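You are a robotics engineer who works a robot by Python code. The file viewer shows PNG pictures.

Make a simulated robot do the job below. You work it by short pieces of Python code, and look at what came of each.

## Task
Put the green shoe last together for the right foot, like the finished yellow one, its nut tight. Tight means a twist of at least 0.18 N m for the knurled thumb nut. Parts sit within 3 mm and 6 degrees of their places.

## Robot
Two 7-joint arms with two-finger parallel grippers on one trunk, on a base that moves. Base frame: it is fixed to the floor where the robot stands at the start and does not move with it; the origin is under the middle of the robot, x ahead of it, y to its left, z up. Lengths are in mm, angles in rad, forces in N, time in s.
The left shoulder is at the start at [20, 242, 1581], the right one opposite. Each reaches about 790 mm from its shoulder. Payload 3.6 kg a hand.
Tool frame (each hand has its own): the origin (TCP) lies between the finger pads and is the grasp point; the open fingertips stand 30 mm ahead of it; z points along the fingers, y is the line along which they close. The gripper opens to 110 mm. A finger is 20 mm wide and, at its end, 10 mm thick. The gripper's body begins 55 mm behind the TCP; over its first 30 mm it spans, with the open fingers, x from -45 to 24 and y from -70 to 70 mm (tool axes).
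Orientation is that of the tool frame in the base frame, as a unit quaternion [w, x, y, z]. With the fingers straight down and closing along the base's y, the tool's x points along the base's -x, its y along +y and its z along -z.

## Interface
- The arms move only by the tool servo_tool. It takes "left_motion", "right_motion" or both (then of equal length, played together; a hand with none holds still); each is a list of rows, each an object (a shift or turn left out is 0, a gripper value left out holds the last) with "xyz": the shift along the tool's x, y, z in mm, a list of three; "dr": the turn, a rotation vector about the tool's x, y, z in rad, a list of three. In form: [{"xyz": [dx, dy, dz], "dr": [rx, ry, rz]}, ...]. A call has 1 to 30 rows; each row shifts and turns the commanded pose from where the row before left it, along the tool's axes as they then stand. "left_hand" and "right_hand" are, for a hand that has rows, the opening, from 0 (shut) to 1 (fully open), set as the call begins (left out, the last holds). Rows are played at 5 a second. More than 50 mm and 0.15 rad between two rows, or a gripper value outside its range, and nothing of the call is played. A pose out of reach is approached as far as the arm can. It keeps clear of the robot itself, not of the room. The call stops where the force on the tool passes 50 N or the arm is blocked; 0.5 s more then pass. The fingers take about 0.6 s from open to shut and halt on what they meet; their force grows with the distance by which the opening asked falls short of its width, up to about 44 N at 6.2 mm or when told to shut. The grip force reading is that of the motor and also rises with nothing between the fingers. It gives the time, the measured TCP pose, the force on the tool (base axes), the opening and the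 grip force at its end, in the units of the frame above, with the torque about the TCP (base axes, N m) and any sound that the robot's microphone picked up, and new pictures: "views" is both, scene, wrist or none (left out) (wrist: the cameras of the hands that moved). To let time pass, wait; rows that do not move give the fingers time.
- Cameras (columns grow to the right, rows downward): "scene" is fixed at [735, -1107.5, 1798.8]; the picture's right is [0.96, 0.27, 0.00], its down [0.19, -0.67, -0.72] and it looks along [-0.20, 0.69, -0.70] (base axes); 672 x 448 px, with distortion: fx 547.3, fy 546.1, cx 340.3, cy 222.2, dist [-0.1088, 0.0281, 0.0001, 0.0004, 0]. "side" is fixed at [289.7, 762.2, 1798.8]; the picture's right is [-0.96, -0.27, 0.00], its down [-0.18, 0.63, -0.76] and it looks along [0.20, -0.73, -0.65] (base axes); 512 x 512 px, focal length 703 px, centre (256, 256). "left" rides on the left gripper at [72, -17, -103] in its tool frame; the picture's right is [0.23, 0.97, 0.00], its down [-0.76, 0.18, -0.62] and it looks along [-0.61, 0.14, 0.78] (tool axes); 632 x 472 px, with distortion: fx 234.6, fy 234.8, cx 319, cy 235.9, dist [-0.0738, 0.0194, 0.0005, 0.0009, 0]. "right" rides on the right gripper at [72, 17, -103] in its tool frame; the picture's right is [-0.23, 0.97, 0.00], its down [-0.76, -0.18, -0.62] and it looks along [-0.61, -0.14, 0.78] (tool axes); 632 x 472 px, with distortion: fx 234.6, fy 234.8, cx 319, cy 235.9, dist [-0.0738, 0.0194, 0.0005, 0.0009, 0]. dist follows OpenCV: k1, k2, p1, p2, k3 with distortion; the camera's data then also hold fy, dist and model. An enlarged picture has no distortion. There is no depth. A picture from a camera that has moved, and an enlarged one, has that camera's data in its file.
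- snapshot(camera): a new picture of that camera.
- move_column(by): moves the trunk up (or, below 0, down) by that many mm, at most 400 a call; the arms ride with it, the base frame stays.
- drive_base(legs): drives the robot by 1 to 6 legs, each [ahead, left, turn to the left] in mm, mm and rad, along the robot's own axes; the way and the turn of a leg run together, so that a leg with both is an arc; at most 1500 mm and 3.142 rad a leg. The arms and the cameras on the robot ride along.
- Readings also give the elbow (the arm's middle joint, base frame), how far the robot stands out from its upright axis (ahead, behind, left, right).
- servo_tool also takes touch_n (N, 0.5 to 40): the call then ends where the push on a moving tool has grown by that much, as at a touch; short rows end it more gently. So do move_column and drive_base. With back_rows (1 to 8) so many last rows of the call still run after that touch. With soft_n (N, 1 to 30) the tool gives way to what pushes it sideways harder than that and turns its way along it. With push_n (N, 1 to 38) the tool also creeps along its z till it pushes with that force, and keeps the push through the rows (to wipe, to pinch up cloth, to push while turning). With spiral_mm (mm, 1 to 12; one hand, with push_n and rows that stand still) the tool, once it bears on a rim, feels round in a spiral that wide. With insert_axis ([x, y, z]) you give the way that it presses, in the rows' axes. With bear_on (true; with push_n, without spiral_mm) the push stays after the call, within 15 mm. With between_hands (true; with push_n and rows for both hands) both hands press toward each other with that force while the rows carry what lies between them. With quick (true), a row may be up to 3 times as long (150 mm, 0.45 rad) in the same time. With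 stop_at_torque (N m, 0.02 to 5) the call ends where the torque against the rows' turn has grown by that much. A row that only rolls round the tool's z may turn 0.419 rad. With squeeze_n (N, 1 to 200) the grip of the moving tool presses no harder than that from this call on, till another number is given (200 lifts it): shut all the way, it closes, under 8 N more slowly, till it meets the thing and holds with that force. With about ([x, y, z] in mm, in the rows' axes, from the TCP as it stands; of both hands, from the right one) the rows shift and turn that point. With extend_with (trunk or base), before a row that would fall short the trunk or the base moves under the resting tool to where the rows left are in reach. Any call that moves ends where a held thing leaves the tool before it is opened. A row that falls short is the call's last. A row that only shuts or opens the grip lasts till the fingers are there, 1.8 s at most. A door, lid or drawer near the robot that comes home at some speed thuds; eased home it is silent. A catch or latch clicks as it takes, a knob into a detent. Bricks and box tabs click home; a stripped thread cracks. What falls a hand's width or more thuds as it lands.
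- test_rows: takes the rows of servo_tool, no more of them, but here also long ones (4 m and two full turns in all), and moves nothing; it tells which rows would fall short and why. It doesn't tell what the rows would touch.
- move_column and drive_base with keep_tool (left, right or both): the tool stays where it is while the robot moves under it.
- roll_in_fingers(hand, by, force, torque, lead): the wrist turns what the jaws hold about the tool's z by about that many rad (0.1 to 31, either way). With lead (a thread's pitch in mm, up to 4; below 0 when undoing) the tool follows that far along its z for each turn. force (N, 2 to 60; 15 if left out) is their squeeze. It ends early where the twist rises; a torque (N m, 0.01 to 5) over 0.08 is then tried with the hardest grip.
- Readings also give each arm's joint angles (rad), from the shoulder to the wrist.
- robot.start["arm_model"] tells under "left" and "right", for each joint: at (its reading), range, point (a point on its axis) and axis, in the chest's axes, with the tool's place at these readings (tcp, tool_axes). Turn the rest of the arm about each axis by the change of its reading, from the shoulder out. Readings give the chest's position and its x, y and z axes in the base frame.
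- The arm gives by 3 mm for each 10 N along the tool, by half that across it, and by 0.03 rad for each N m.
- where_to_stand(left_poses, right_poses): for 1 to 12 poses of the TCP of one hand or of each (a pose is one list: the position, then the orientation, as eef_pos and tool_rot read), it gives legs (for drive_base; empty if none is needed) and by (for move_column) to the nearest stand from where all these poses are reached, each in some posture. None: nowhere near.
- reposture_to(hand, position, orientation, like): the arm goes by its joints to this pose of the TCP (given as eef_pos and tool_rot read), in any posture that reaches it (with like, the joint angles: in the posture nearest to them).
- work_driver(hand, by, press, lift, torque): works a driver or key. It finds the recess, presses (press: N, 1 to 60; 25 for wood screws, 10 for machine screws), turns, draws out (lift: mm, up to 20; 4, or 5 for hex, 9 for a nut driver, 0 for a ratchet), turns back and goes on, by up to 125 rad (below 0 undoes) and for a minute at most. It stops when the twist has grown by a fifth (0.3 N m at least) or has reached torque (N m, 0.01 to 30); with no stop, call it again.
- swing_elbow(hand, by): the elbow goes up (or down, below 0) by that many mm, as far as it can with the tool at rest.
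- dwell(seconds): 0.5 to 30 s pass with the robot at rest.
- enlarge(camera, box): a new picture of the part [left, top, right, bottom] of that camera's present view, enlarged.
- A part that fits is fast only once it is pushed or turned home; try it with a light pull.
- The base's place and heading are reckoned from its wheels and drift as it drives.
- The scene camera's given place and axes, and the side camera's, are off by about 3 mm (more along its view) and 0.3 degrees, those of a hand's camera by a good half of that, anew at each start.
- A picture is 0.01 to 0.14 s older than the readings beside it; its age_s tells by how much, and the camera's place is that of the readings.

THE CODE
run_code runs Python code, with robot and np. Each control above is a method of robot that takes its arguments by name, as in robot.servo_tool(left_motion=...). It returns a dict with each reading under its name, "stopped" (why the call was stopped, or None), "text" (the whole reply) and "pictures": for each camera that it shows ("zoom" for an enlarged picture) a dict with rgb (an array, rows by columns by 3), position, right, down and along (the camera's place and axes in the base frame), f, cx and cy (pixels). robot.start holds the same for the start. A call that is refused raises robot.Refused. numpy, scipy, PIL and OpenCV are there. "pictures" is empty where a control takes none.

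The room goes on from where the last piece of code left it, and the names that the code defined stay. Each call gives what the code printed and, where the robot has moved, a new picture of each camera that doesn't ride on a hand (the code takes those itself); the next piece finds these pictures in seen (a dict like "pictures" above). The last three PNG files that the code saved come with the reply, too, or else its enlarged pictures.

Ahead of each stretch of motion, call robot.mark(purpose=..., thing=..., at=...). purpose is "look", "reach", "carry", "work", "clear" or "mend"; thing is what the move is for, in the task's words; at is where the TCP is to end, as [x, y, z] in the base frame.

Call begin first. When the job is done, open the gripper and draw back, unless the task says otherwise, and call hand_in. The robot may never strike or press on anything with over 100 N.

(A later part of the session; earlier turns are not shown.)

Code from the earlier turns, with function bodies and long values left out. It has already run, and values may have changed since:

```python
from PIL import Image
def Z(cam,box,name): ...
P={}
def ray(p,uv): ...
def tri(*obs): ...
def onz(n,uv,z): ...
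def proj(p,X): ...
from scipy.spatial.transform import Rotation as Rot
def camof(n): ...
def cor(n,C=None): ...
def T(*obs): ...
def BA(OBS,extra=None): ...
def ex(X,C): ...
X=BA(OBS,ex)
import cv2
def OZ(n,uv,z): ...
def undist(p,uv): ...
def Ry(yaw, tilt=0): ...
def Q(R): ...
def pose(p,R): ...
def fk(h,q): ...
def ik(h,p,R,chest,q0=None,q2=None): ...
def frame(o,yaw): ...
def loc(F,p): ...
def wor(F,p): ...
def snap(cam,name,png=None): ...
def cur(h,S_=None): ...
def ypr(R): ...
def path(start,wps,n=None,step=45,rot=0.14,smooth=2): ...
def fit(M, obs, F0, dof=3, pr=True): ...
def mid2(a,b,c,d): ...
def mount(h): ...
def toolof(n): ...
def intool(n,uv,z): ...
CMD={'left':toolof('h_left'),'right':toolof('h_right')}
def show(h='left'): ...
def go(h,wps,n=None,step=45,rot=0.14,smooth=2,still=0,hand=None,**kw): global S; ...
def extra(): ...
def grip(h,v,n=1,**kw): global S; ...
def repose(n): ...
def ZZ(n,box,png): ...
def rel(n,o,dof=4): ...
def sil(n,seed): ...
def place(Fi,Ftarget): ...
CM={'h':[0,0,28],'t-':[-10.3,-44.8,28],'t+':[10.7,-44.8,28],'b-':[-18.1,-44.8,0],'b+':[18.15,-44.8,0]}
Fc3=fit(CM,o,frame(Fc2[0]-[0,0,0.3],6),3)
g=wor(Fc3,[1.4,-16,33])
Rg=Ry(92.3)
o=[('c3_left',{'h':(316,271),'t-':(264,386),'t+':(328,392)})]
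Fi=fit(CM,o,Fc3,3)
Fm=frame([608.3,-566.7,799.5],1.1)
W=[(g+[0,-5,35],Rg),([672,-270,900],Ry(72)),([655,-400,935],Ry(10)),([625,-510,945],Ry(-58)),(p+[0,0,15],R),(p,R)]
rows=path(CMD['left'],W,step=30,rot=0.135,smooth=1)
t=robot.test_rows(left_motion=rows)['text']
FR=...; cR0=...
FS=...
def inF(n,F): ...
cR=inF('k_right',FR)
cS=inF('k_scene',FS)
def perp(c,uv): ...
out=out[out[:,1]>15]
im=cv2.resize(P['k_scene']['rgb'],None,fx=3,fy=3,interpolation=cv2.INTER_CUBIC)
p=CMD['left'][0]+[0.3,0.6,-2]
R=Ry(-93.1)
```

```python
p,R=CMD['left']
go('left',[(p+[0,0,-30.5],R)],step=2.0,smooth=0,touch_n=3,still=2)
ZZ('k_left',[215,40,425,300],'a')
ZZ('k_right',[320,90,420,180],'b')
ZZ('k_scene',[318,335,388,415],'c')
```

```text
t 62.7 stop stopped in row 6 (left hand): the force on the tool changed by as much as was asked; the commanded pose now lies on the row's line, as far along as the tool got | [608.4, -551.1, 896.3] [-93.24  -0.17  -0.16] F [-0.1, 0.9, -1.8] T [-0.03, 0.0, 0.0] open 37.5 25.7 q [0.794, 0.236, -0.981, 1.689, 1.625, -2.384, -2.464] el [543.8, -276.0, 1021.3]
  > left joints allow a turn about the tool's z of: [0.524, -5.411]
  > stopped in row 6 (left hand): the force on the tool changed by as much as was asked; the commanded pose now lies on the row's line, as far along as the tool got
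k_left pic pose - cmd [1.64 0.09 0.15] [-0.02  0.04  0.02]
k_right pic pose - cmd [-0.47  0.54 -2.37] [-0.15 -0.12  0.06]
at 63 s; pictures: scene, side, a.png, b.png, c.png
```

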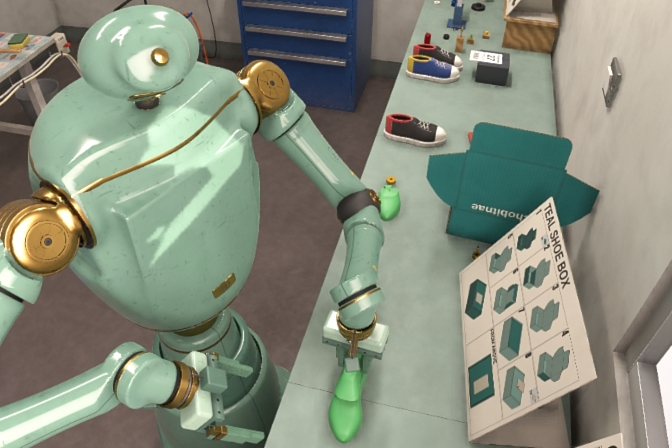

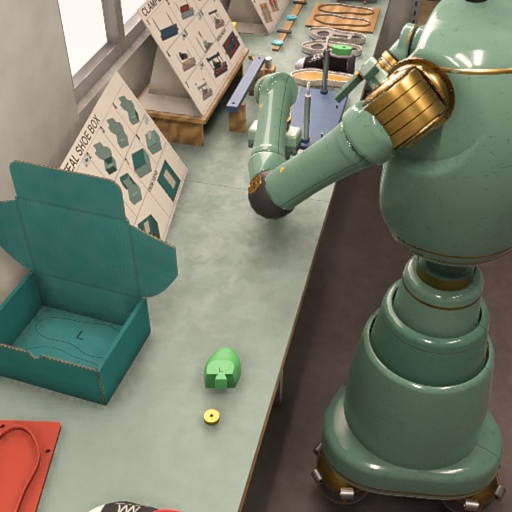

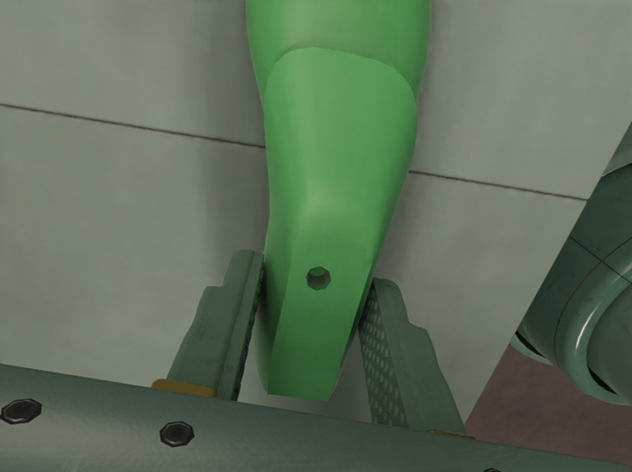

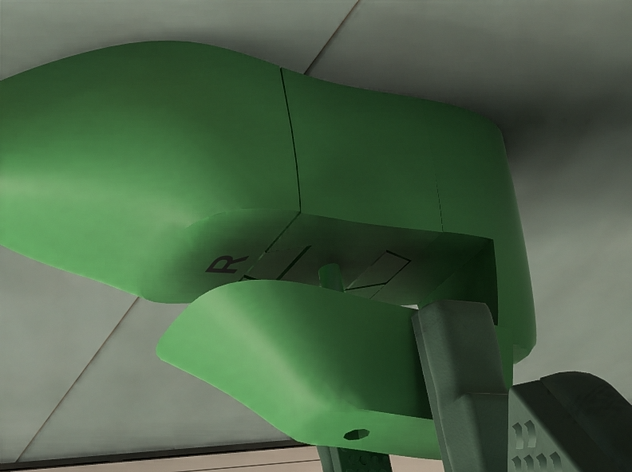

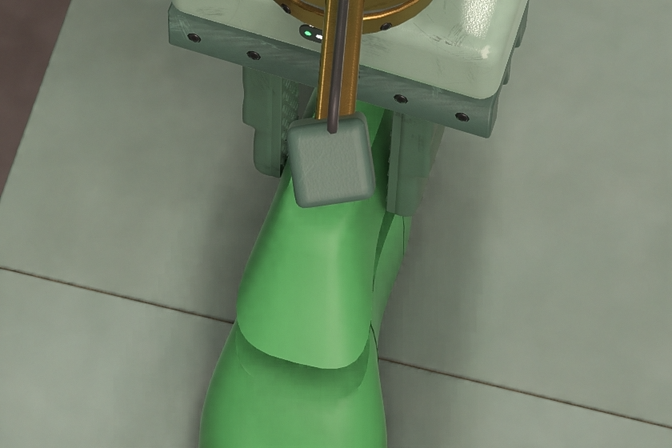

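```python
cR=inF('k_right',FR);cS=inF('k_scene',FS)
print('hole',perp(cR,(357,434)))
ZZ('k2_right',[385,140,420,175],'a')
im=P['k2_right']['rgb'].astype(float);Image.fromarray(np.clip(im*2.2,0,255).astype(np.uint8)).save('a.png')
ZZ('k2_left',[280,195,360,280],'b')
Tl=CMD['left'];cl=cor('k_left')
Fpre=fit(CM,[('k_left',{'h':(316,287.5),'t-':(266,392),'t+':(327,398)})],frame(Tl[0]+[1.5,-14.7,-33],181.4),3)
for th in(0,2,3,4,5,6,7,8):
    Rp=Rot.from_euler('x',-th,degrees=True).as_matrix();pv=np.array([0,-15,4.])
    f=lambda x:wor(Fpre,pv+Rp@(np.array(x)-pv))
    print(th,proj(cl,f(CM['h'])),proj(cl,f(CM['t-'])),proj(cl,f([0,54.5,0])),loc(Fpre,f([0,-44.8,0])))
im=cv2.resize(P['k_scene']['rgb'],None,fx=3,fy=3,interpolation=cv2.INTER_CUBIC)
for th,col in[(3,(255,0,0)),(6,(0,0,255))]:
    Rp=Rot.from_euler('x',-th,degrees=True).as_matrix()
    for u in proj(cS,wor(frame([0,0,63],180),pv+(out-pv)@Rp.T))[::4]:cv2.circle(im,(int(u[0]*3+1),int(u[1]*3+1)),1,col,-1)
Image.fromarray(im[500:1200,600:1300]).save('c.png')
```

```text
hole (array([-0.62,  0.78]), np.float64(-1.61), np.float64(91.5))
k2_right pic pose - cmd [-0.47  0.54 -2.37] [-0.15 -0.12  0.06]
k2_left pic pose - cmd [1.64 0.09 0.15] [-0.02  0.04  0.02]
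pos [ 609.97 -566.01  863.3 ] yaw,leanx,leany [-179.2    0.     0. ] rms 0.45 max 0.81
0 [315.79 287.2 ] [268.21 391.79] [347.33  59.79] [ -0.  -44.8   0. ]
2 [316.22 283.88] [268.18 392.01] [346.61  60.21] [ -0.   -44.92   1.04]
3 [316.43 282.23] [268.17 392.08] [346.24  60.56] [ -0.   -44.97   1.57]
4 [316.64 280.58] [268.16 392.11] [345.85  60.99] [ -0.   -45.01   2.09]
5 [316.85 278.93] [268.16 392.12] [345.46  61.5 ] [  0.   -45.04   2.61]
6 [317.05 277.28] [268.16 392.09] [345.06  62.1 ] [ -0.   -45.05   3.14]
7 [317.25 275.65] [268.16 392.02] [344.66  62.77] [  0.   -45.07   3.66]
8 [317.45 274.02] [268.17 391.92] [344.25  63.52] [ -0.   -45.07   4.19]
at 63 s; pictures: a.png, b.png, c.png
```

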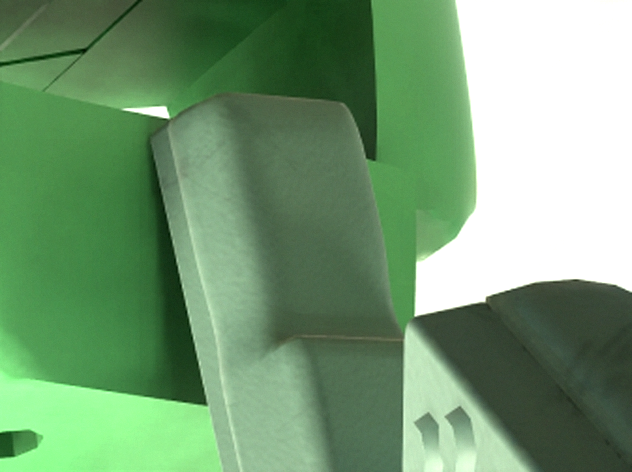

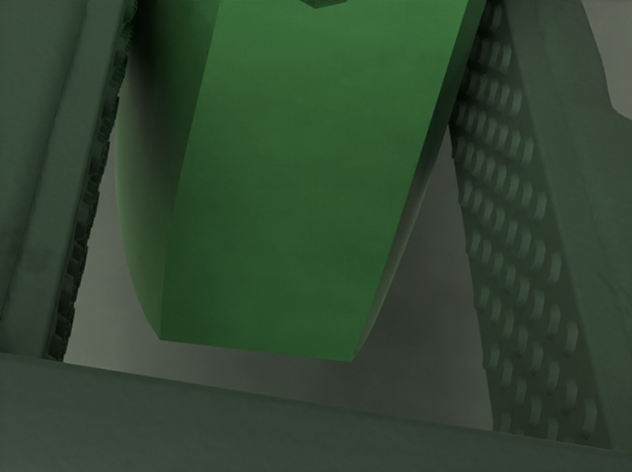

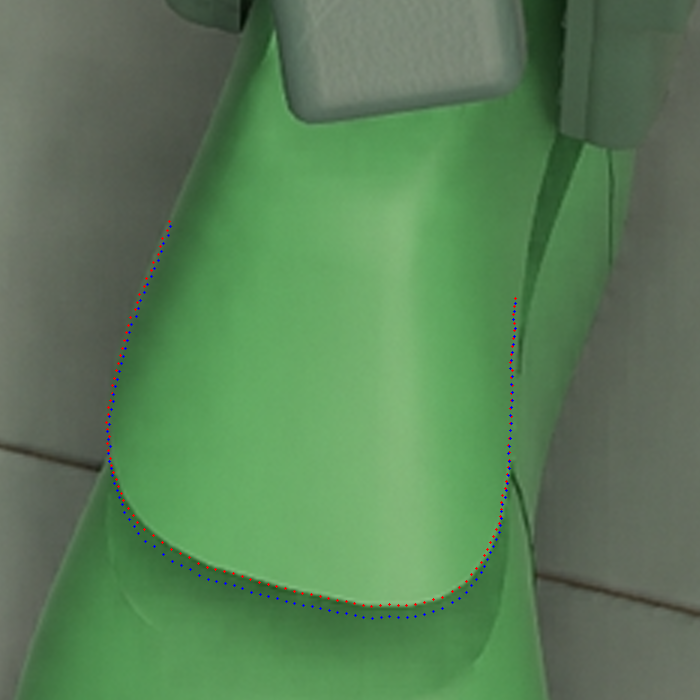

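```python
CMD['left']=(np.array([p[0],p[1],895.2]),R)
pv=np.array([608.,-521.9,867.5]);Rx=Rot.from_euler('x',-5.3,degrees=True).as_matrix()
p2=pv+Rx@(CMD['left'][0]-pv)+[0,-0.6,0.3];R2=Rx@R
robot.mark(purpose='mend',thing='top piece of the green shoe last',at=p2.tolist())
go('left',[(p2,R2)],n=4,smooth=0,still=2)
ZZ('k_left',[215,40,425,300],'a')
ZZ('k_right',[352,120,412,190],'b')
ZZ('k_scene',[318,335,388,415],'c')
```

```text
t 63.9 stop None | [609.8, -549.5, 898.7] [-93.26   0.01  -5.34] F [0.2, 1.0, -1.0] T [0.01, 0.02, 0.01] open 37.5 25.4 q [0.74, 0.267, -0.922, 1.758, 1.552, -2.292, -2.553] el [536.2, -261.0, 1013.2]
  > left joints allow a turn about the tool's z of: [0.349, -5.585]
k_left pic pose - cmd [ 1.67 -0.31  0.21] [-0.16 -0.05 -0.16]
k_right pic pose - cmd [-0.46  0.42 -2.38] [-0.15 -0.12  0.05]
at 64 s; pictures: scene, side, a.png, b.png, c.png
```

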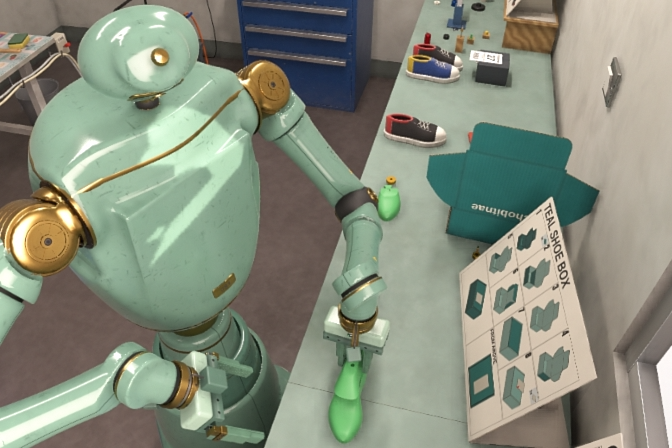

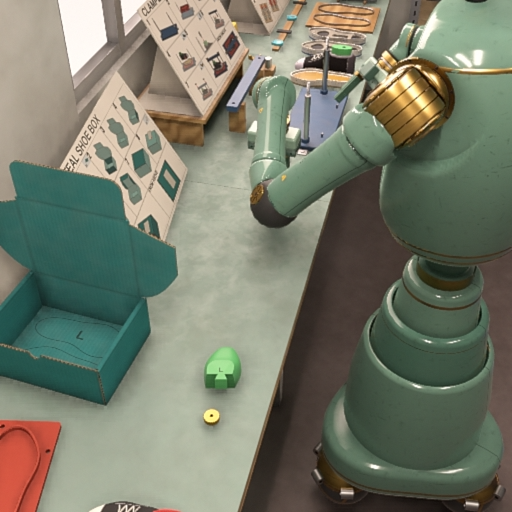

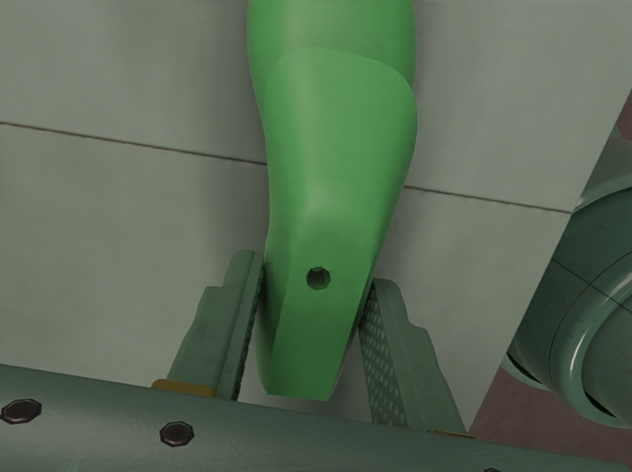

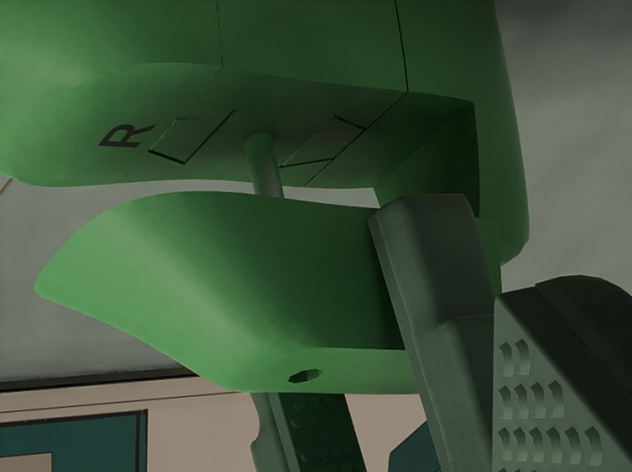

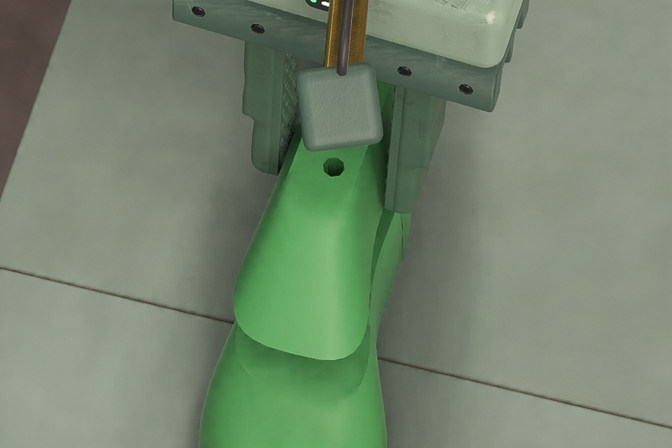

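```python
cR=inF('k_right',FR);cS=inF('k_scene',FS)
print('hole',*tri((cR,(305,376)),(cS,(333.5,167))),'before',perp(cR,(315,388)),'now',perp(cR,(305,376)),'stud',perp(cR,(268,190)))
for uv in[(44,300),(34,288)]:
    o,d=ray(cR,uv);print('nose',o+d*(12-o[0])/d[0])
for uv in[(480,230),(477,216),(509,262),(500,262)]:
    o,d=ray(cR,uv);print('rear',o+d*(-18.3-o[0])/d[0])
```

```text
hole [-0.01 -0.93 96.3 ] [0.21 0.21] before (array([-0.63,  0.78]), np.float64(1.01), np.float64(99.5)) now (array([-0.62,  0.78]), np.float64(-0.54), np.float64(96.2)) stud (array([-0.62,  0.78]), np.float64(-0.25), np.float64(52.2))
nose [ 12.   -54.83  72.74]
nose [ 12.   -56.72  69.97]
rear [-18.3   38.88  70.99]
rear [-18.3   38.91  67.68]
rear [-18.3   45.02  78.46]
rear [-18.3   42.48  78.49]
at 64 s; pictures: none, as the robot has not moved
```

```python
p,R=CMD['left']
robot.mark(purpose='work',thing='top piece of the green shoe last',at=(p+[0,0.3,-29]).tolist())
go('left',[(p+[0,0,-6],R),(p+[0,0.3,-29],R)],step=2.0,smooth=0,touch_n=3,still=2)
ZZ('k_left',[215,40,425,300],'a')
ZZ('k_right',[320,90,420,180],'b')
ZZ('k_scene',[318,335,388,415],'c')
```

```text
t 65.2 stop stopped in row 4 (left hand): the force on the tool changed by as much as was asked; the commanded pose now lies on the row's line, as far along as the tool got | [608.1, -549.3, 894.7] [-93.26   0.01  -5.34] F [-0.3, 0.3, -0.4] T [0.01, 0.01, -0.03] open 37.5 25.7 q [0.731, 0.269, -0.923, 1.752, 1.534, -2.276, -2.569] el [532.0, -259.2, 1011.3]
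  > left joints allow a turn about the tool's z of: [0.349, -5.585]
  > stopped in row 4 (left hand): the force on the tool changed by as much as was asked; the commanded pose now lies on the row's line, as far along as the tool got
k_left pic pose - cmd [ 1.64  0.2  -0.95] [-0.03 -0.04 -0.01]
k_right pic pose - cmd [-0.56  0.43 -2.37] [-0.14 -0.12  0.05]
at 65 s; pictures: scene, side, a.png, b.png, c.png
```

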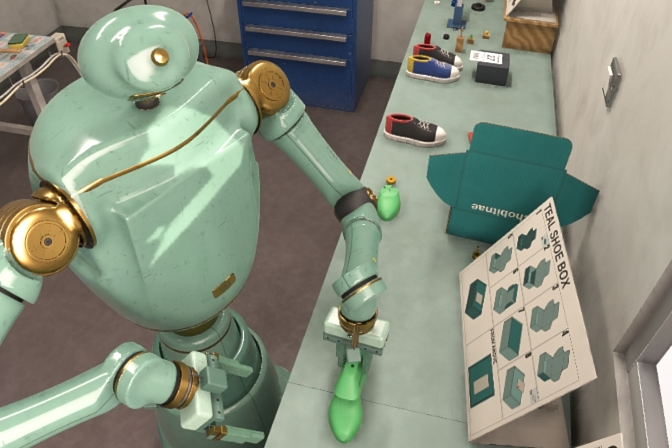

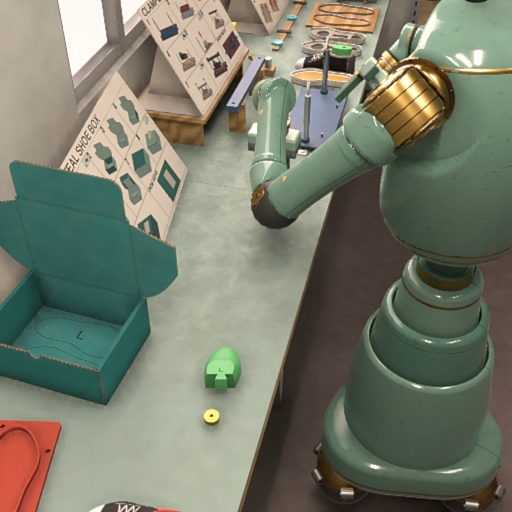

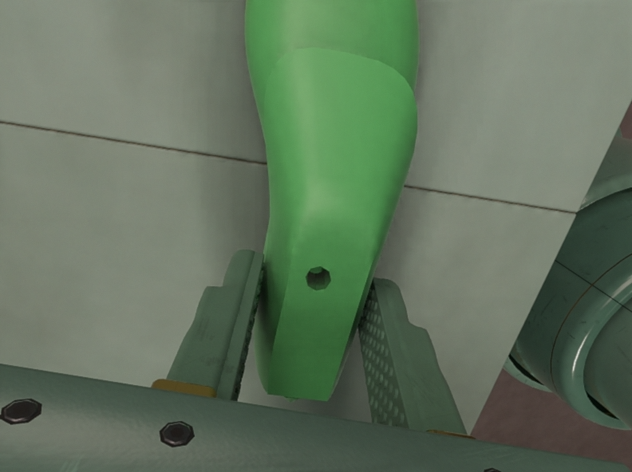

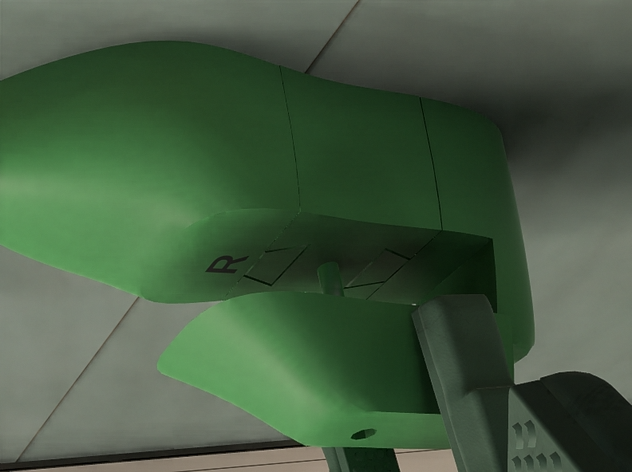

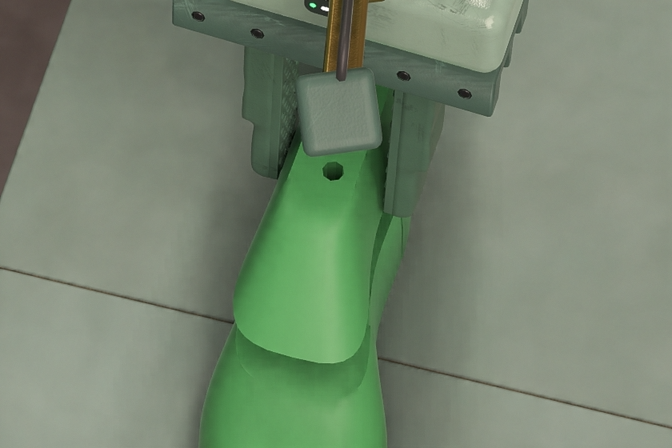

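```python
cR=inF('k_right',FR);cS=inF('k_scene',FS)
print('hole',*tri((cR,(363,434)),(cS,(333,171))))
ZZ('k2_right',[385,140,420,175],'a')
im=P['k2_right']['rgb'].astype(float);Image.fromarray(np.clip(im*2.2,0,255).astype(np.uint8)).save('a.png')
ZZ('k2_left',[275,180,355,275],'b')
im=P['k2_left']['rgb'].astype(float);Image.fromarray(np.clip(im*2,0,255).astype(np.uint8)).save('b.png')
```

```text
hole [-0.23 -0.19 92.08] [0.01 0.01]
k2_right pic pose - cmd [-0.56  0.43 -2.37] [-0.14 -0.12  0.05]
k2_left pic pose - cmd [ 1.64  0.2  -0.95] [-0.03 -0.04 -0.01]
at 65 s; pictures: a.png, b.png
```

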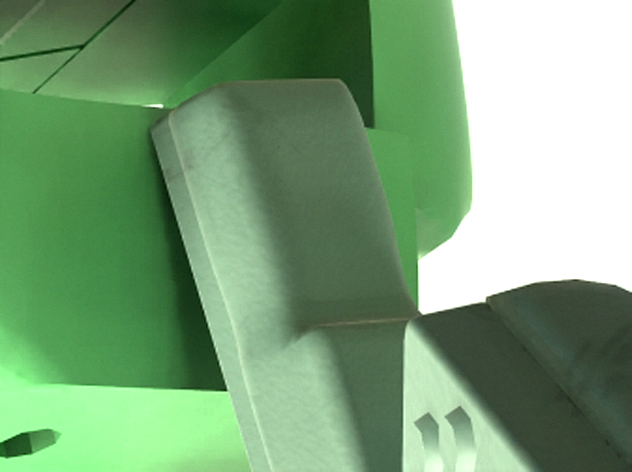

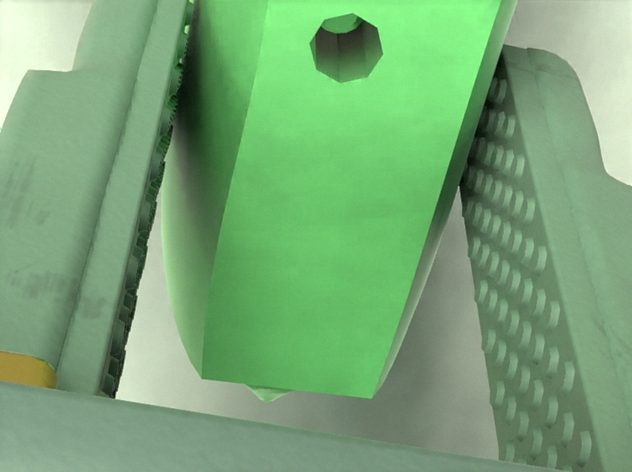

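```python
CMD['left']=(np.array([p[0],p[1],p[2]-4.2]),R);p=CMD['left'][0]
go('left',[(p+[0,0,-25.5],R)],step=2.0,smooth=0,touch_n=7,still=2)
ZZ('k_left',[215,40,425,300],'a')
ZZ('k_right',[320,90,420,180],'b')
ZZ('k_scene',[318,335,388,415],'c')
```

```text
t 68.4 stop None | [609.6, -549.3, 870.7] [-93.25  -0.32  -5.5 ] F [-0.8, 0.3, 5.2] T [0.0, 0.12, -0.02] open 37.5 25.4 q [0.693, 0.258, -0.922, 1.698, 1.436, -2.185, -2.669] el [522.9, -258.9, 1004.1]
  > left joints allow a turn about the tool's z of: [0.349, -4.014]
k_left pic pose - cmd [ 2.37 -0.    2.52] [-0.04 -0.25 -0.2 ]
k_right pic pose - cmd [-0.86  0.62 -2.36] [-0.13 -0.11  0.04]
at 68 s; pictures: scene, side, a.png, b.png, c.png
```

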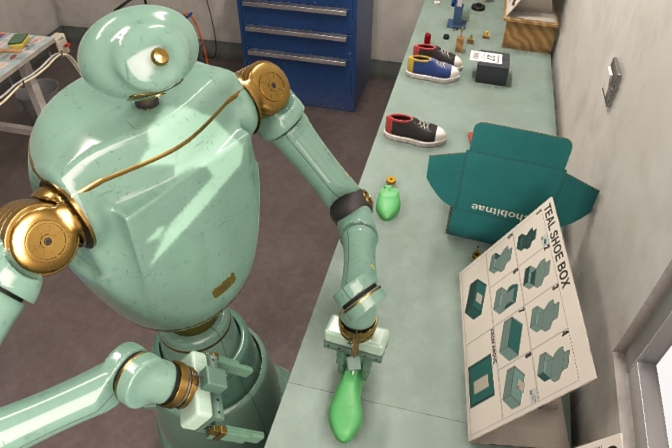

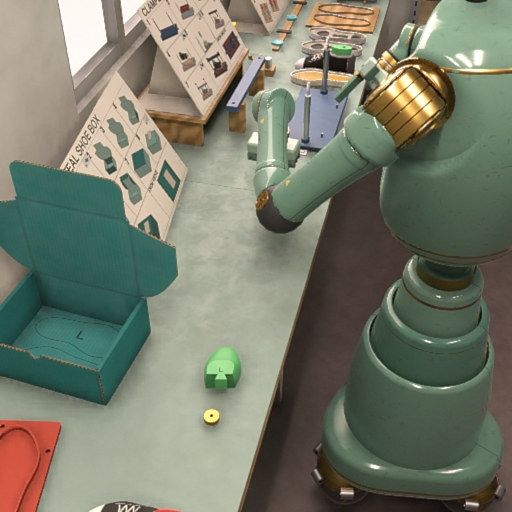

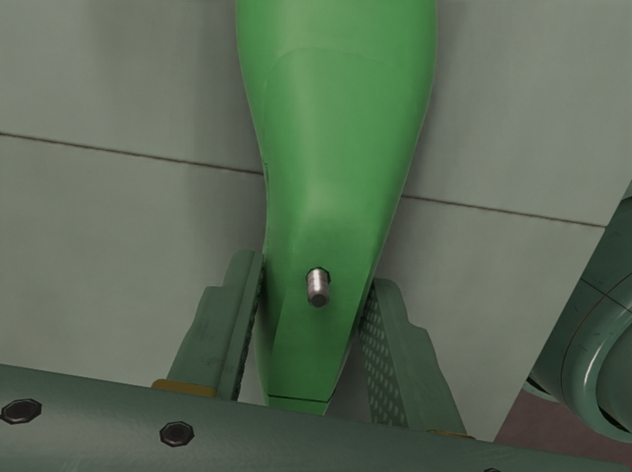

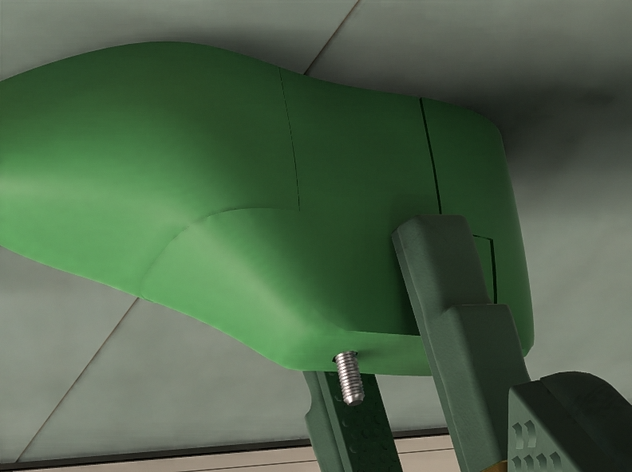

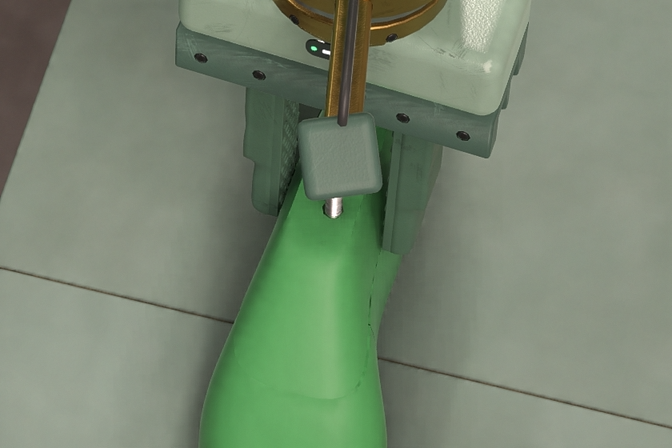

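```python
p,R=CMD['left']
robot.mark(purpose='clear',thing='top piece of the green shoe last',at=(p+[0,0,52]).tolist())
grip('left',0.52)
gn=np.array([552.5,86,875.])
W=[(p+[0,2,52],R),([603,-470,932],Ry(-68)),([595,-330,925],Ry(-20)),([572,-200,920],Ry(28)),([540,-90,915],Ry(62)),([545,20,912],Ry(82)),(gn+[0,-10,18],Ry(90)),(gn,Ry(90))]
rows=path(CMD['left'],W,step=42,rot=0.147,smooth=0);print(len(rows))
t=robot.test_rows(left_motion=rows)['text'];print(t)
if 'every row' in t:
    robot.mark(purpose='reach',thing='knurled thumb nut',at=gn.tolist())
    go('left',W,step=42,rot=0.147,smooth=0)
    ZZ('n_left',[270,110,390,210],'a')
    ZZ('k_right',[320,90,420,180],'b')
    ZZ('k_scene',[310,340,390,445],'c')
```

```text
t 69.5 stop None | [610.1, -549.8, 870.3] [-93.24  -0.48  -5.49] F [-0.6, 0.7, 0.1] T [-0.01, -0.01, 0.0] open 57.6 0.0 q [0.693, 0.257, -0.922, 1.696, 1.436, -2.183, -2.67] el [524.5, -260.8, 1002.9]
  > left joints allow a turn about the tool's z of: [0.349, -4.189]
25
every row is in reach
t 74.9 stop None | [554.8, 89.5, 873.3] [90.   -0.16 -0.32] F [0.5, 0.8, 0.0] T [-0.01, 0.01, -0.03] open 57.6 0.1 q [0.368, 1.887, -1.438, 1.667, 2.224, -0.536, -1.6] el [420.5, 42.3, 1315.9]
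  > left joints allow a turn about the tool's z of: [1.571, -5.061]
n_left pic pose - cmd [ 1.37  2.84 -1.05] [-0.02 -0.25 -0.25]
k_right pic pose - cmd [-0.47  0.74 -2.19] [-0.12 -0.12  0.05]
at 75 s; pictures: scene, side, a.png, b.png, c.png
```

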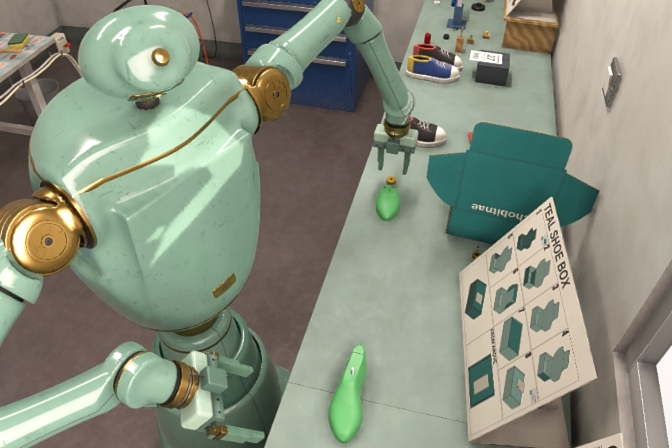

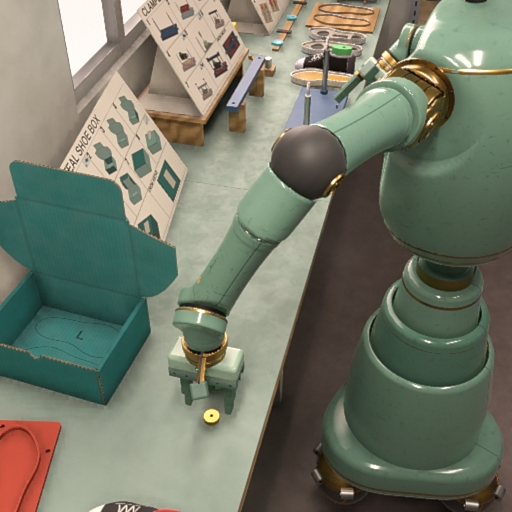

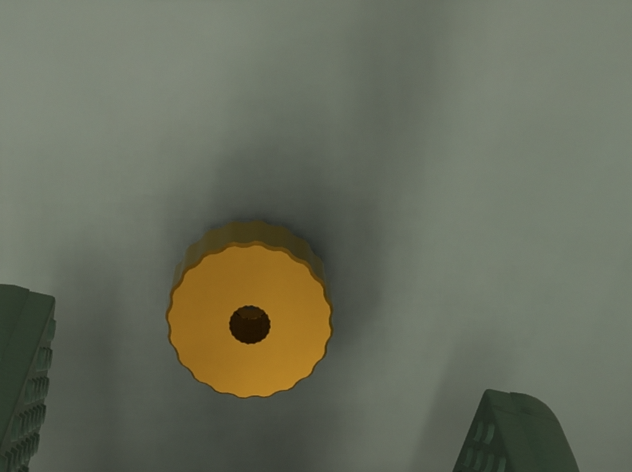

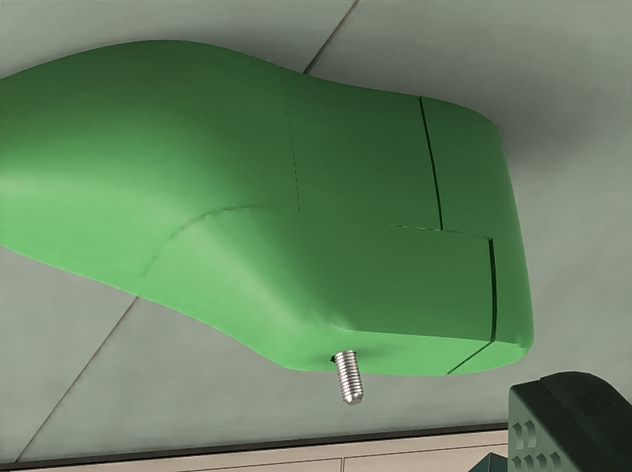

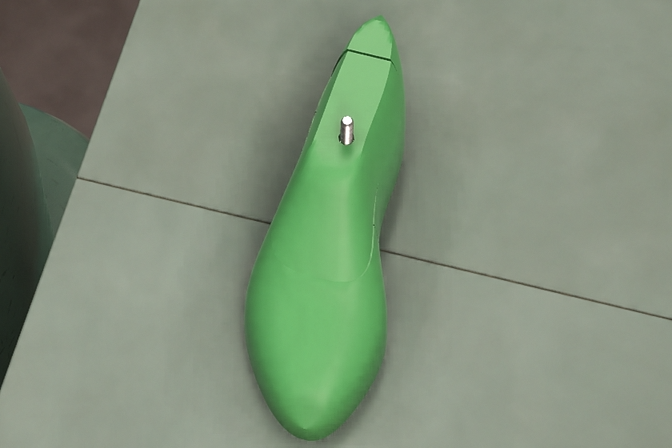

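```python
P['fin_right']=P['k_right'];P['fin_scene']=P['k_scene']
c=OZ('n_left',(250,324.7),814.3);print(c,np.linalg.norm(OZ('n_left',(166,318),813.8)-OZ('n_left',(334,324),813.8)),np.linalg.norm(OZ('nut_side',(128,240),813.3)-OZ('nut_side',(371,234),813.3)))
g=np.array([c[0],c[1],833.0])
robot.mark(purpose='reach',thing='knurled thumb nut',at=g.tolist())
go('left',[(g+[0,0,21],Ry(90)),(g,Ry(90))],step=15,smooth=0,hand=0.4)
ZZ('n2_left',[260,150,380,240],'a')
ZZ('n2_scene',[371,163,413,197],'b')
ZZ('n2_side',[185,390,239,444],'c')
```

```text
[551.18  84.27 814.3 ] 27.50905576218357 27.35322008350024
t 75.9 stop None | [554.1, 86.4, 831.5] [90.   -0.32 -0.16] F [-0.5, 0.5, 0.4] T [0.0, 0.02, 0.03] open 45.6 0.1 q [0.342, 1.77, -1.454, 1.585, 2.166, -0.476, -1.583] el [431.8, 45.1, 1280.8]
  > left joints allow a turn about the tool's z of: [1.396, -5.061]
n2_left pic pose - cmd [ 3.11  3.17 -0.96] [ 0.11 -0.33 -0.11]
at 76 s; pictures: scene, side, a.png, b.png, c.png
```

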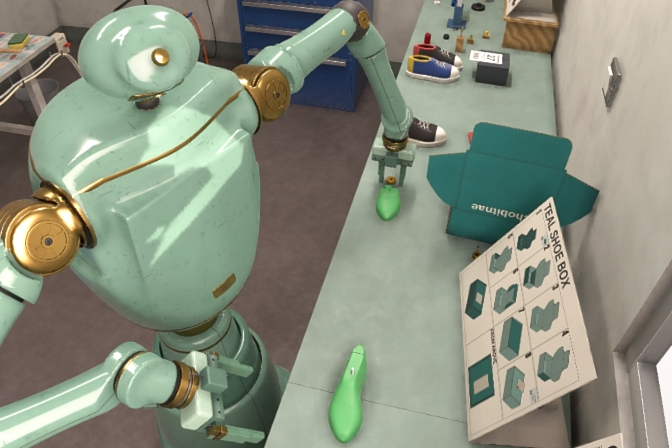

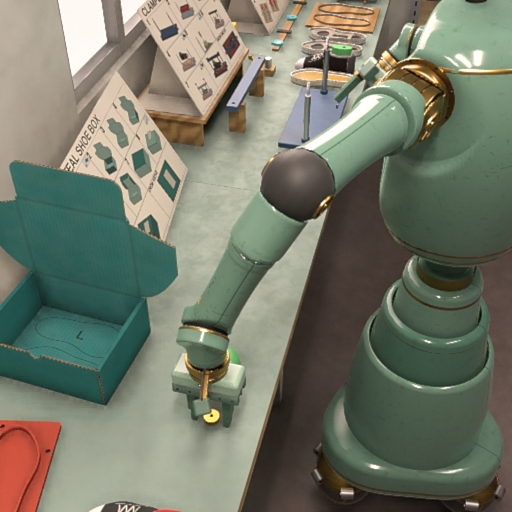

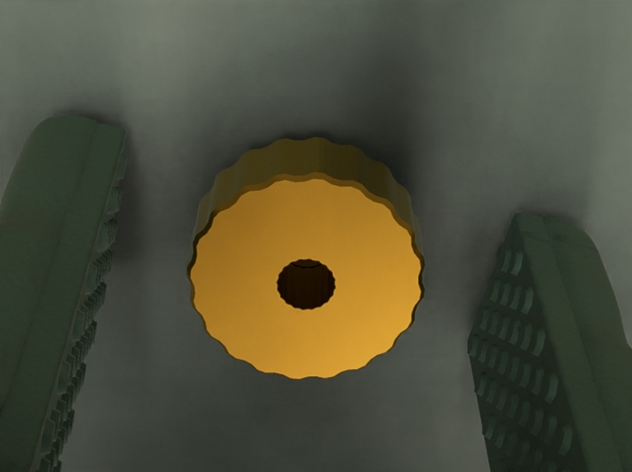

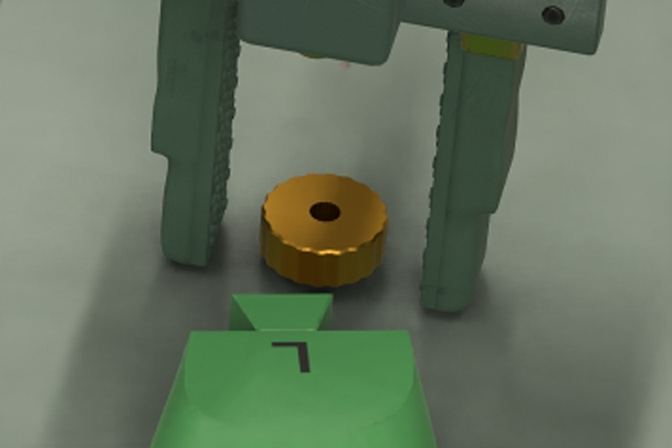

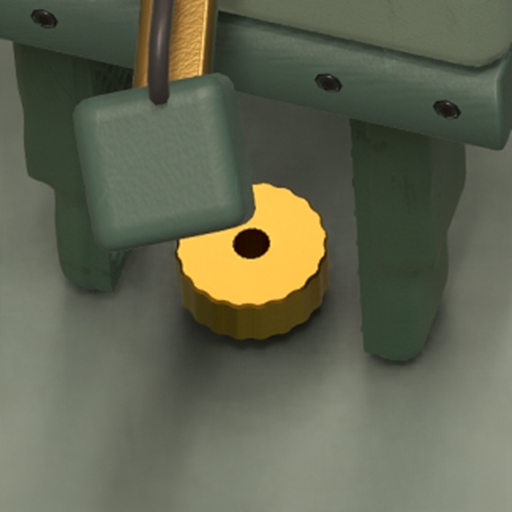

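```python
for z in(16,17,18,19):
    print(z,intool('n2_left',(306,284.5),z),np.linalg.norm(intool('n2_left',(186,276),z+.6)-intool('n2_left',(425,290),z+.6)))
nc=X['nut']
for xs,us,ud in[(-1,(186,265),(392,360)),(1,(442,310),(90,290))]:
    o1,d1=ray(cor('n2_scene'),us);o2,d2=ray(cor('n2_side'),ud)
    print([m-nc for m in mid2(o1+[0,9.3,0],d1,o2-[0,9.3,0],d2)])
print(T(('n2_scene',(324.5,211)),('n2_side',(251.5,243)))[0]-nc)
```

```text
16 [ 2.74 -0.56 16.  ] 27.273643875829137
17 [ 2.16 -0.43 17.  ] 27.500796650779893
18 [ 1.58 -0.3  18.  ] 27.72794942573065
19 [ 1.   -0.17 19.  ] 27.9551022006814
[array([-27.87,  -0.87, -12.96]), array([-28.48,  -1.02, -13.01])]
[array([ 28.44,  -0.54, -12.86]), array([ 28.35,  -0.57, -12.87])]
[-0.16  0.16  0.26]
at 76 s; pictures: none, as the robot has not moved
```

```python
g=CMD['left'][0]+[-0.3,1.4,1.0]
go('left',[(g,Ry(90))],n=1,smooth=0)
grip('left',0.0,squeeze_n=22)
ZZ('n3_left',[260,150,380,240],'a')
ZZ('n3_scene',[371,163,413,197],'b')
ZZ('n3_side',[185,390,239,444],'c')
```

```text
t 76.6 stop None | [553.5, 88.5, 832.2] [90.16 -0.16 -0.16] F [0.9, 0.6, -1.0] T [0.01, 0.01, 0.02] open 45.6 0.0 q [0.346, 1.772, -1.457, 1.583, 2.175, -0.476, -1.592] el [434.0, 44.1, 1283.7]
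  > left joints allow a turn about the tool's z of: [1.396, -5.061]
t 78.0 stop None | [553.9, 88.3, 832.3] [90.16 -0.32 -0.16] F [-0.7, 0.2, -0.3] T [-0.01, 0.0, -0.01] open 26.3 19.6 q [0.346, 1.773, -1.456, 1.583, 2.173, -0.478, -1.588] el [434.0, 44.1, 1283.7]
  > left joints allow a turn about the tool's z of: [1.396, -5.061]
n3_left pic pose - cmd [ 2.35  2.58 -1.51] [ 0.04 -0.42 -0.09]
at 78 s; pictures: scene, side, a.png, b.png, c.png
```

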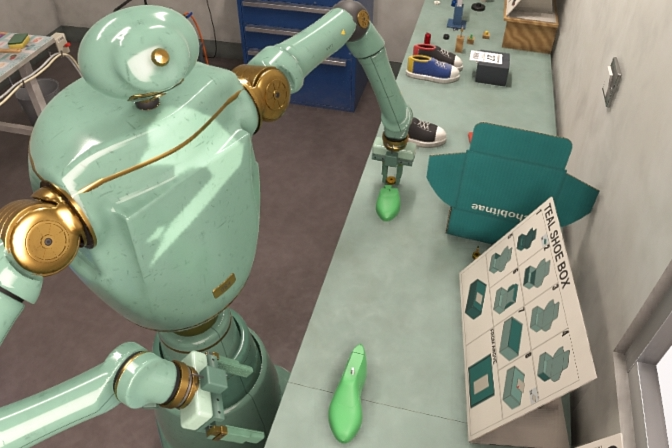

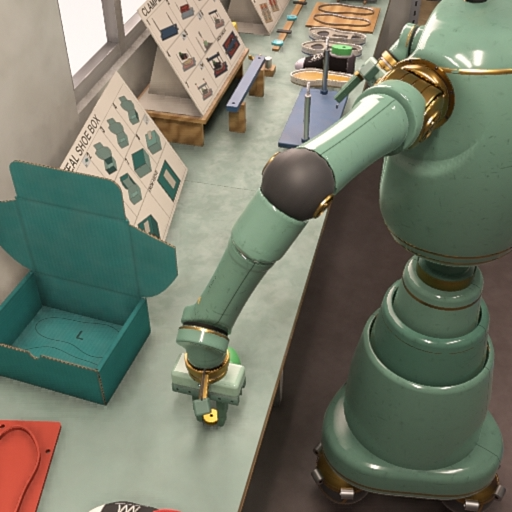

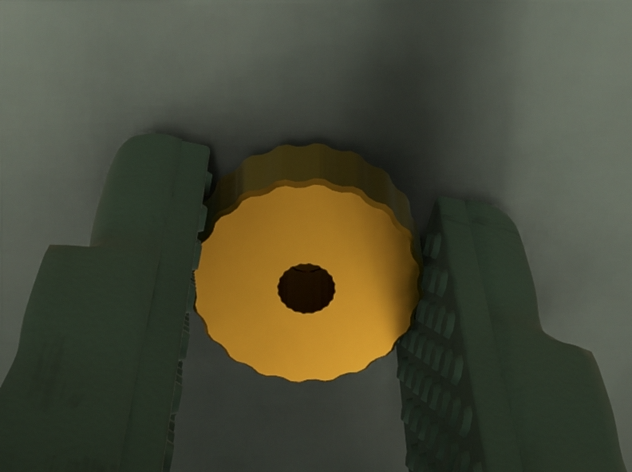

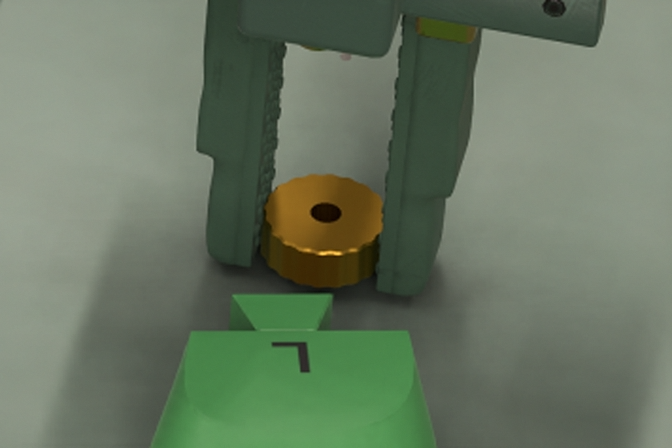

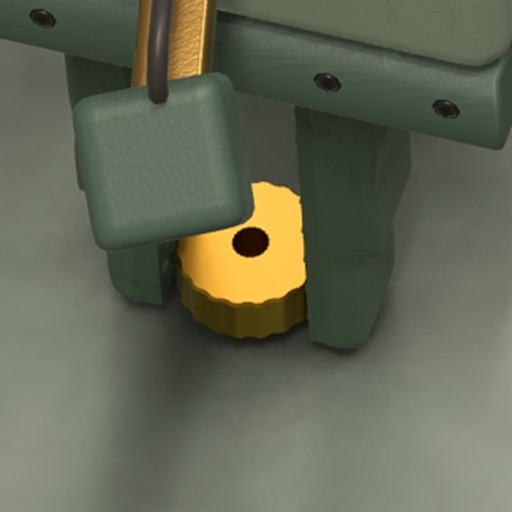

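```python
print(intool('n3_left',(306.5,288.5),18))
st=np.array([608.3,-567.2,919.5])
W=[(g+[0,0,35],Ry(90)),([548,30,915],Ry(95)),([548,-80,920],Ry(108)),([585,-200,925],Ry(125)),([600,-400,940],Ry(152)),(st+[0,40,22],Ry(168)),(st+[0,3,10],Ry(170)),(st,Ry(170))]
rows=path(CMD['left'],W,step=36,smooth=1);print(len(rows))
t=robot.test_rows(left_motion=rows)['text'];print(t)
if 'every row' in t:
    robot.mark(purpose='carry',thing='knurled thumb nut',at=st.tolist())
    go('left',W,step=36,smooth=1,still=2)
    ZZ('k_left',[240,130,420,260],'a')
    ZZ('k_right',[358,138,408,190],'b')
    ZZ('k_scene',[330,340,376,390],'c')
```

```text
[ 1.08 -0.12 18.  ]
21
every row is in reach
t 82.8 stop None | [608.8, -568.3, 922.2] [169.9   -0.02  -0.23] F [0.2, 0.5, -0.6] T [-0.02, 0.02, 0.02] open 26.3 19.8 q [0.93, 0.234, -1.082, 1.676, 1.726, -2.342, 2.199] el [569.6, -286.7, 1053.0]
  > left joints allow a turn about the tool's z of: [5.236, -0.873]
k_left pic pose - cmd [ 1.26 -0.75  3.8 ] [-0.13  0.01 -0.26]
k_right pic pose - cmd [-0.47  0.82 -2.2 ] [-0.12 -0.12  0.04]
at 83 s; pictures: scene, side, a.png, b.png, c.png
```

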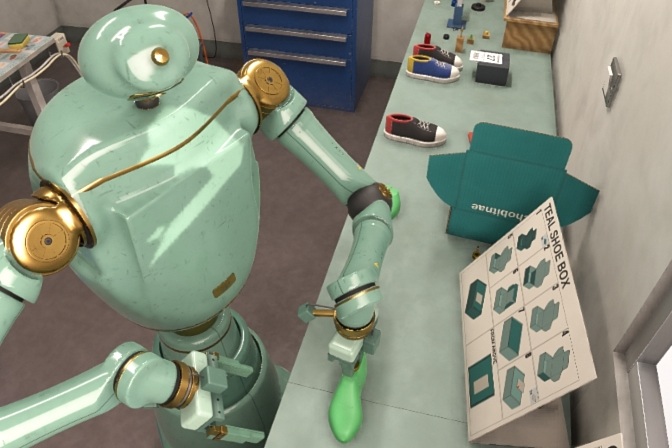

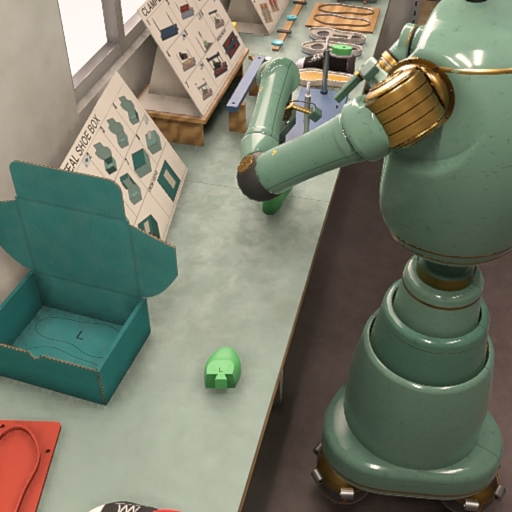

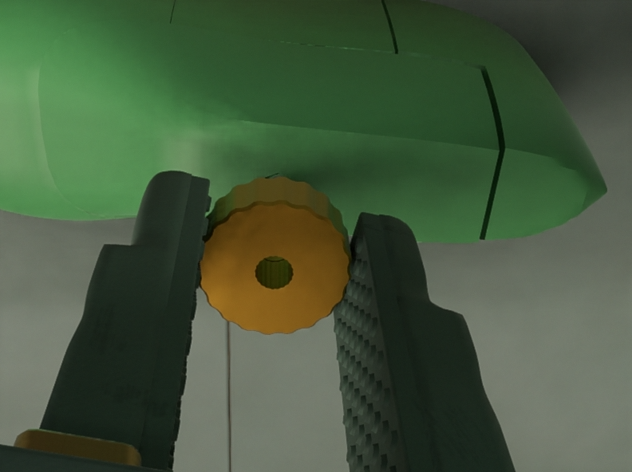

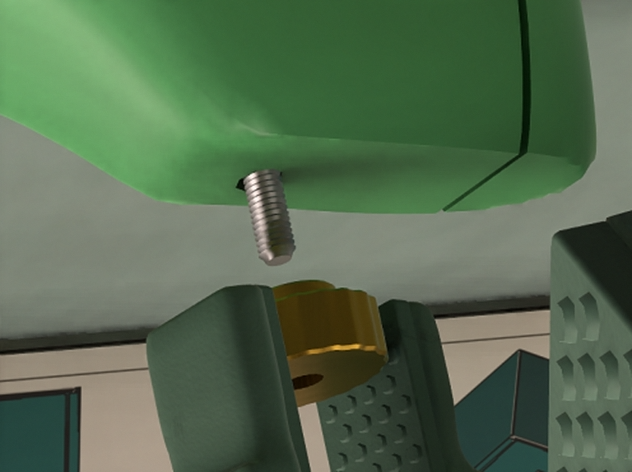

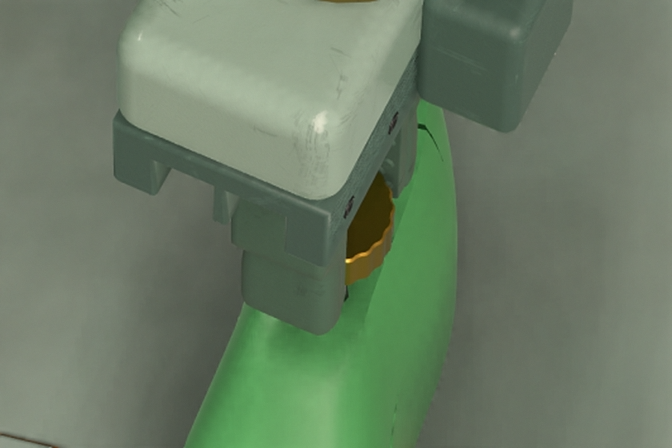

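```python
cR=inF('k_right',FR);cS=inF('k_scene',FS);cRf=inF('fin_right',FR);cSf=inF('fin_scene',FS)
tip,e=tri((cR,(278,259)),(cSf,(347,120.3)));print('tip',tip,e)
N={'s-':tri((cR,(524,153)),(cSf,(346.5,50)))[0],'s+':tri((cR,(444,211)),(cSf,(391,60)))[0],'i-':onz(cRf,(491,238),39.7),'A-':onz(cRf,(442,230),39.7)};print(N)
FLn=fit(N,[('k_left',{'s-':(502,150),'s+':(482,240),'i-':(483,67),'A-':(397,53)})],Fm,4)
cL=inF('k_left',FLn)
print('nut top by left+right',*tri((cL,(274.5,272)),(cR,(305,382))))
print('perp',perp(cR,(305,382)),perp(cR,(387,352)),perp(cR,(278,259)),perp(cR,(263,180)))
for z in(101,103): print(z,'left',onz(cL,(274.5,272),z),'scene +x edge',onz(cS,(395,211),z)-[13.7,0,0])
```

```text
tip [ 0.48 -0.12 81.81] [0.15 0.15]
{'s-': array([-10.23,  44.84,  68.03]), 's+': array([11.34, 45.38, 67.51]), 'i-': array([-18.07,  44.83,  39.7 ]), 'A-': array([-20.4 ,  25.16,  39.7 ])}
pos [ 608.85 -565.17  794.83] yaw,leanx,leany [0.57 0.   0.  ] rms 0.14 max 0.23
nut top by left+right [ -0.64  -1.47 103.84] [0.52 0.52]
perp (array([-0.62,  0.78]), np.float64(-0.28), np.float64(103.2)) (array([-0.65,  0.76]), np.float64(12.98), np.float64(102.0)) (array([-0.62,  0.78]), np.float64(-0.52), np.float64(81.8)) (array([-0.62,  0.78]), np.float64(-0.33), np.float64(68.1))
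101 left [  1.52  -1.73 101.  ] scene +x edge [ -0.79   2.4  101.  ]
103 left [  0.33  -1.78 103.  ] scene +x edge [ -0.58   1.2  103.  ]
at 83 s; pictures: none, as the robot has not moved
```

```python
p=CMD['left'][0]+[1.0,1.0,-3];R=CMD['left'][1]
robot.mark(purpose='carry',thing='knurled thumb nut',at=(p+[0,0,-7]).tolist())
go('left',[(p,R),(p+[0,0,-7],R)],step=1.2,smooth=0,touch_n=4,still=2)
ZZ('k_left',[240,130,420,260],'a')
ZZ('k_right',[358,138,408,190],'b')
ZZ('k_scene',[330,340,376,390],'c')
```

```text
t 85.2 stop None | [610.9, -565.8, 910.9] [169.9   -0.12  -0.1 ] F [0.8, 0.2, -0.7] T [0.0, -0.04, 0.0] open 26.3 19.7 q [0.902, 0.237, -1.075, 1.663, 1.681, -2.313, 2.155] el [562.3, -283.5, 1045.5]
  > left joints allow a turn about the tool's z of: [5.236, -0.873]
k_left pic pose - cmd [1.16 1.55 1.8 ] [-0.2   0.01 -0.27]
k_right pic pose - cmd [-0.47  0.43 -2.38] [-0.14 -0.12  0.05]
at 85 s; pictures: scene, side, a.png, b.png, c.png
```

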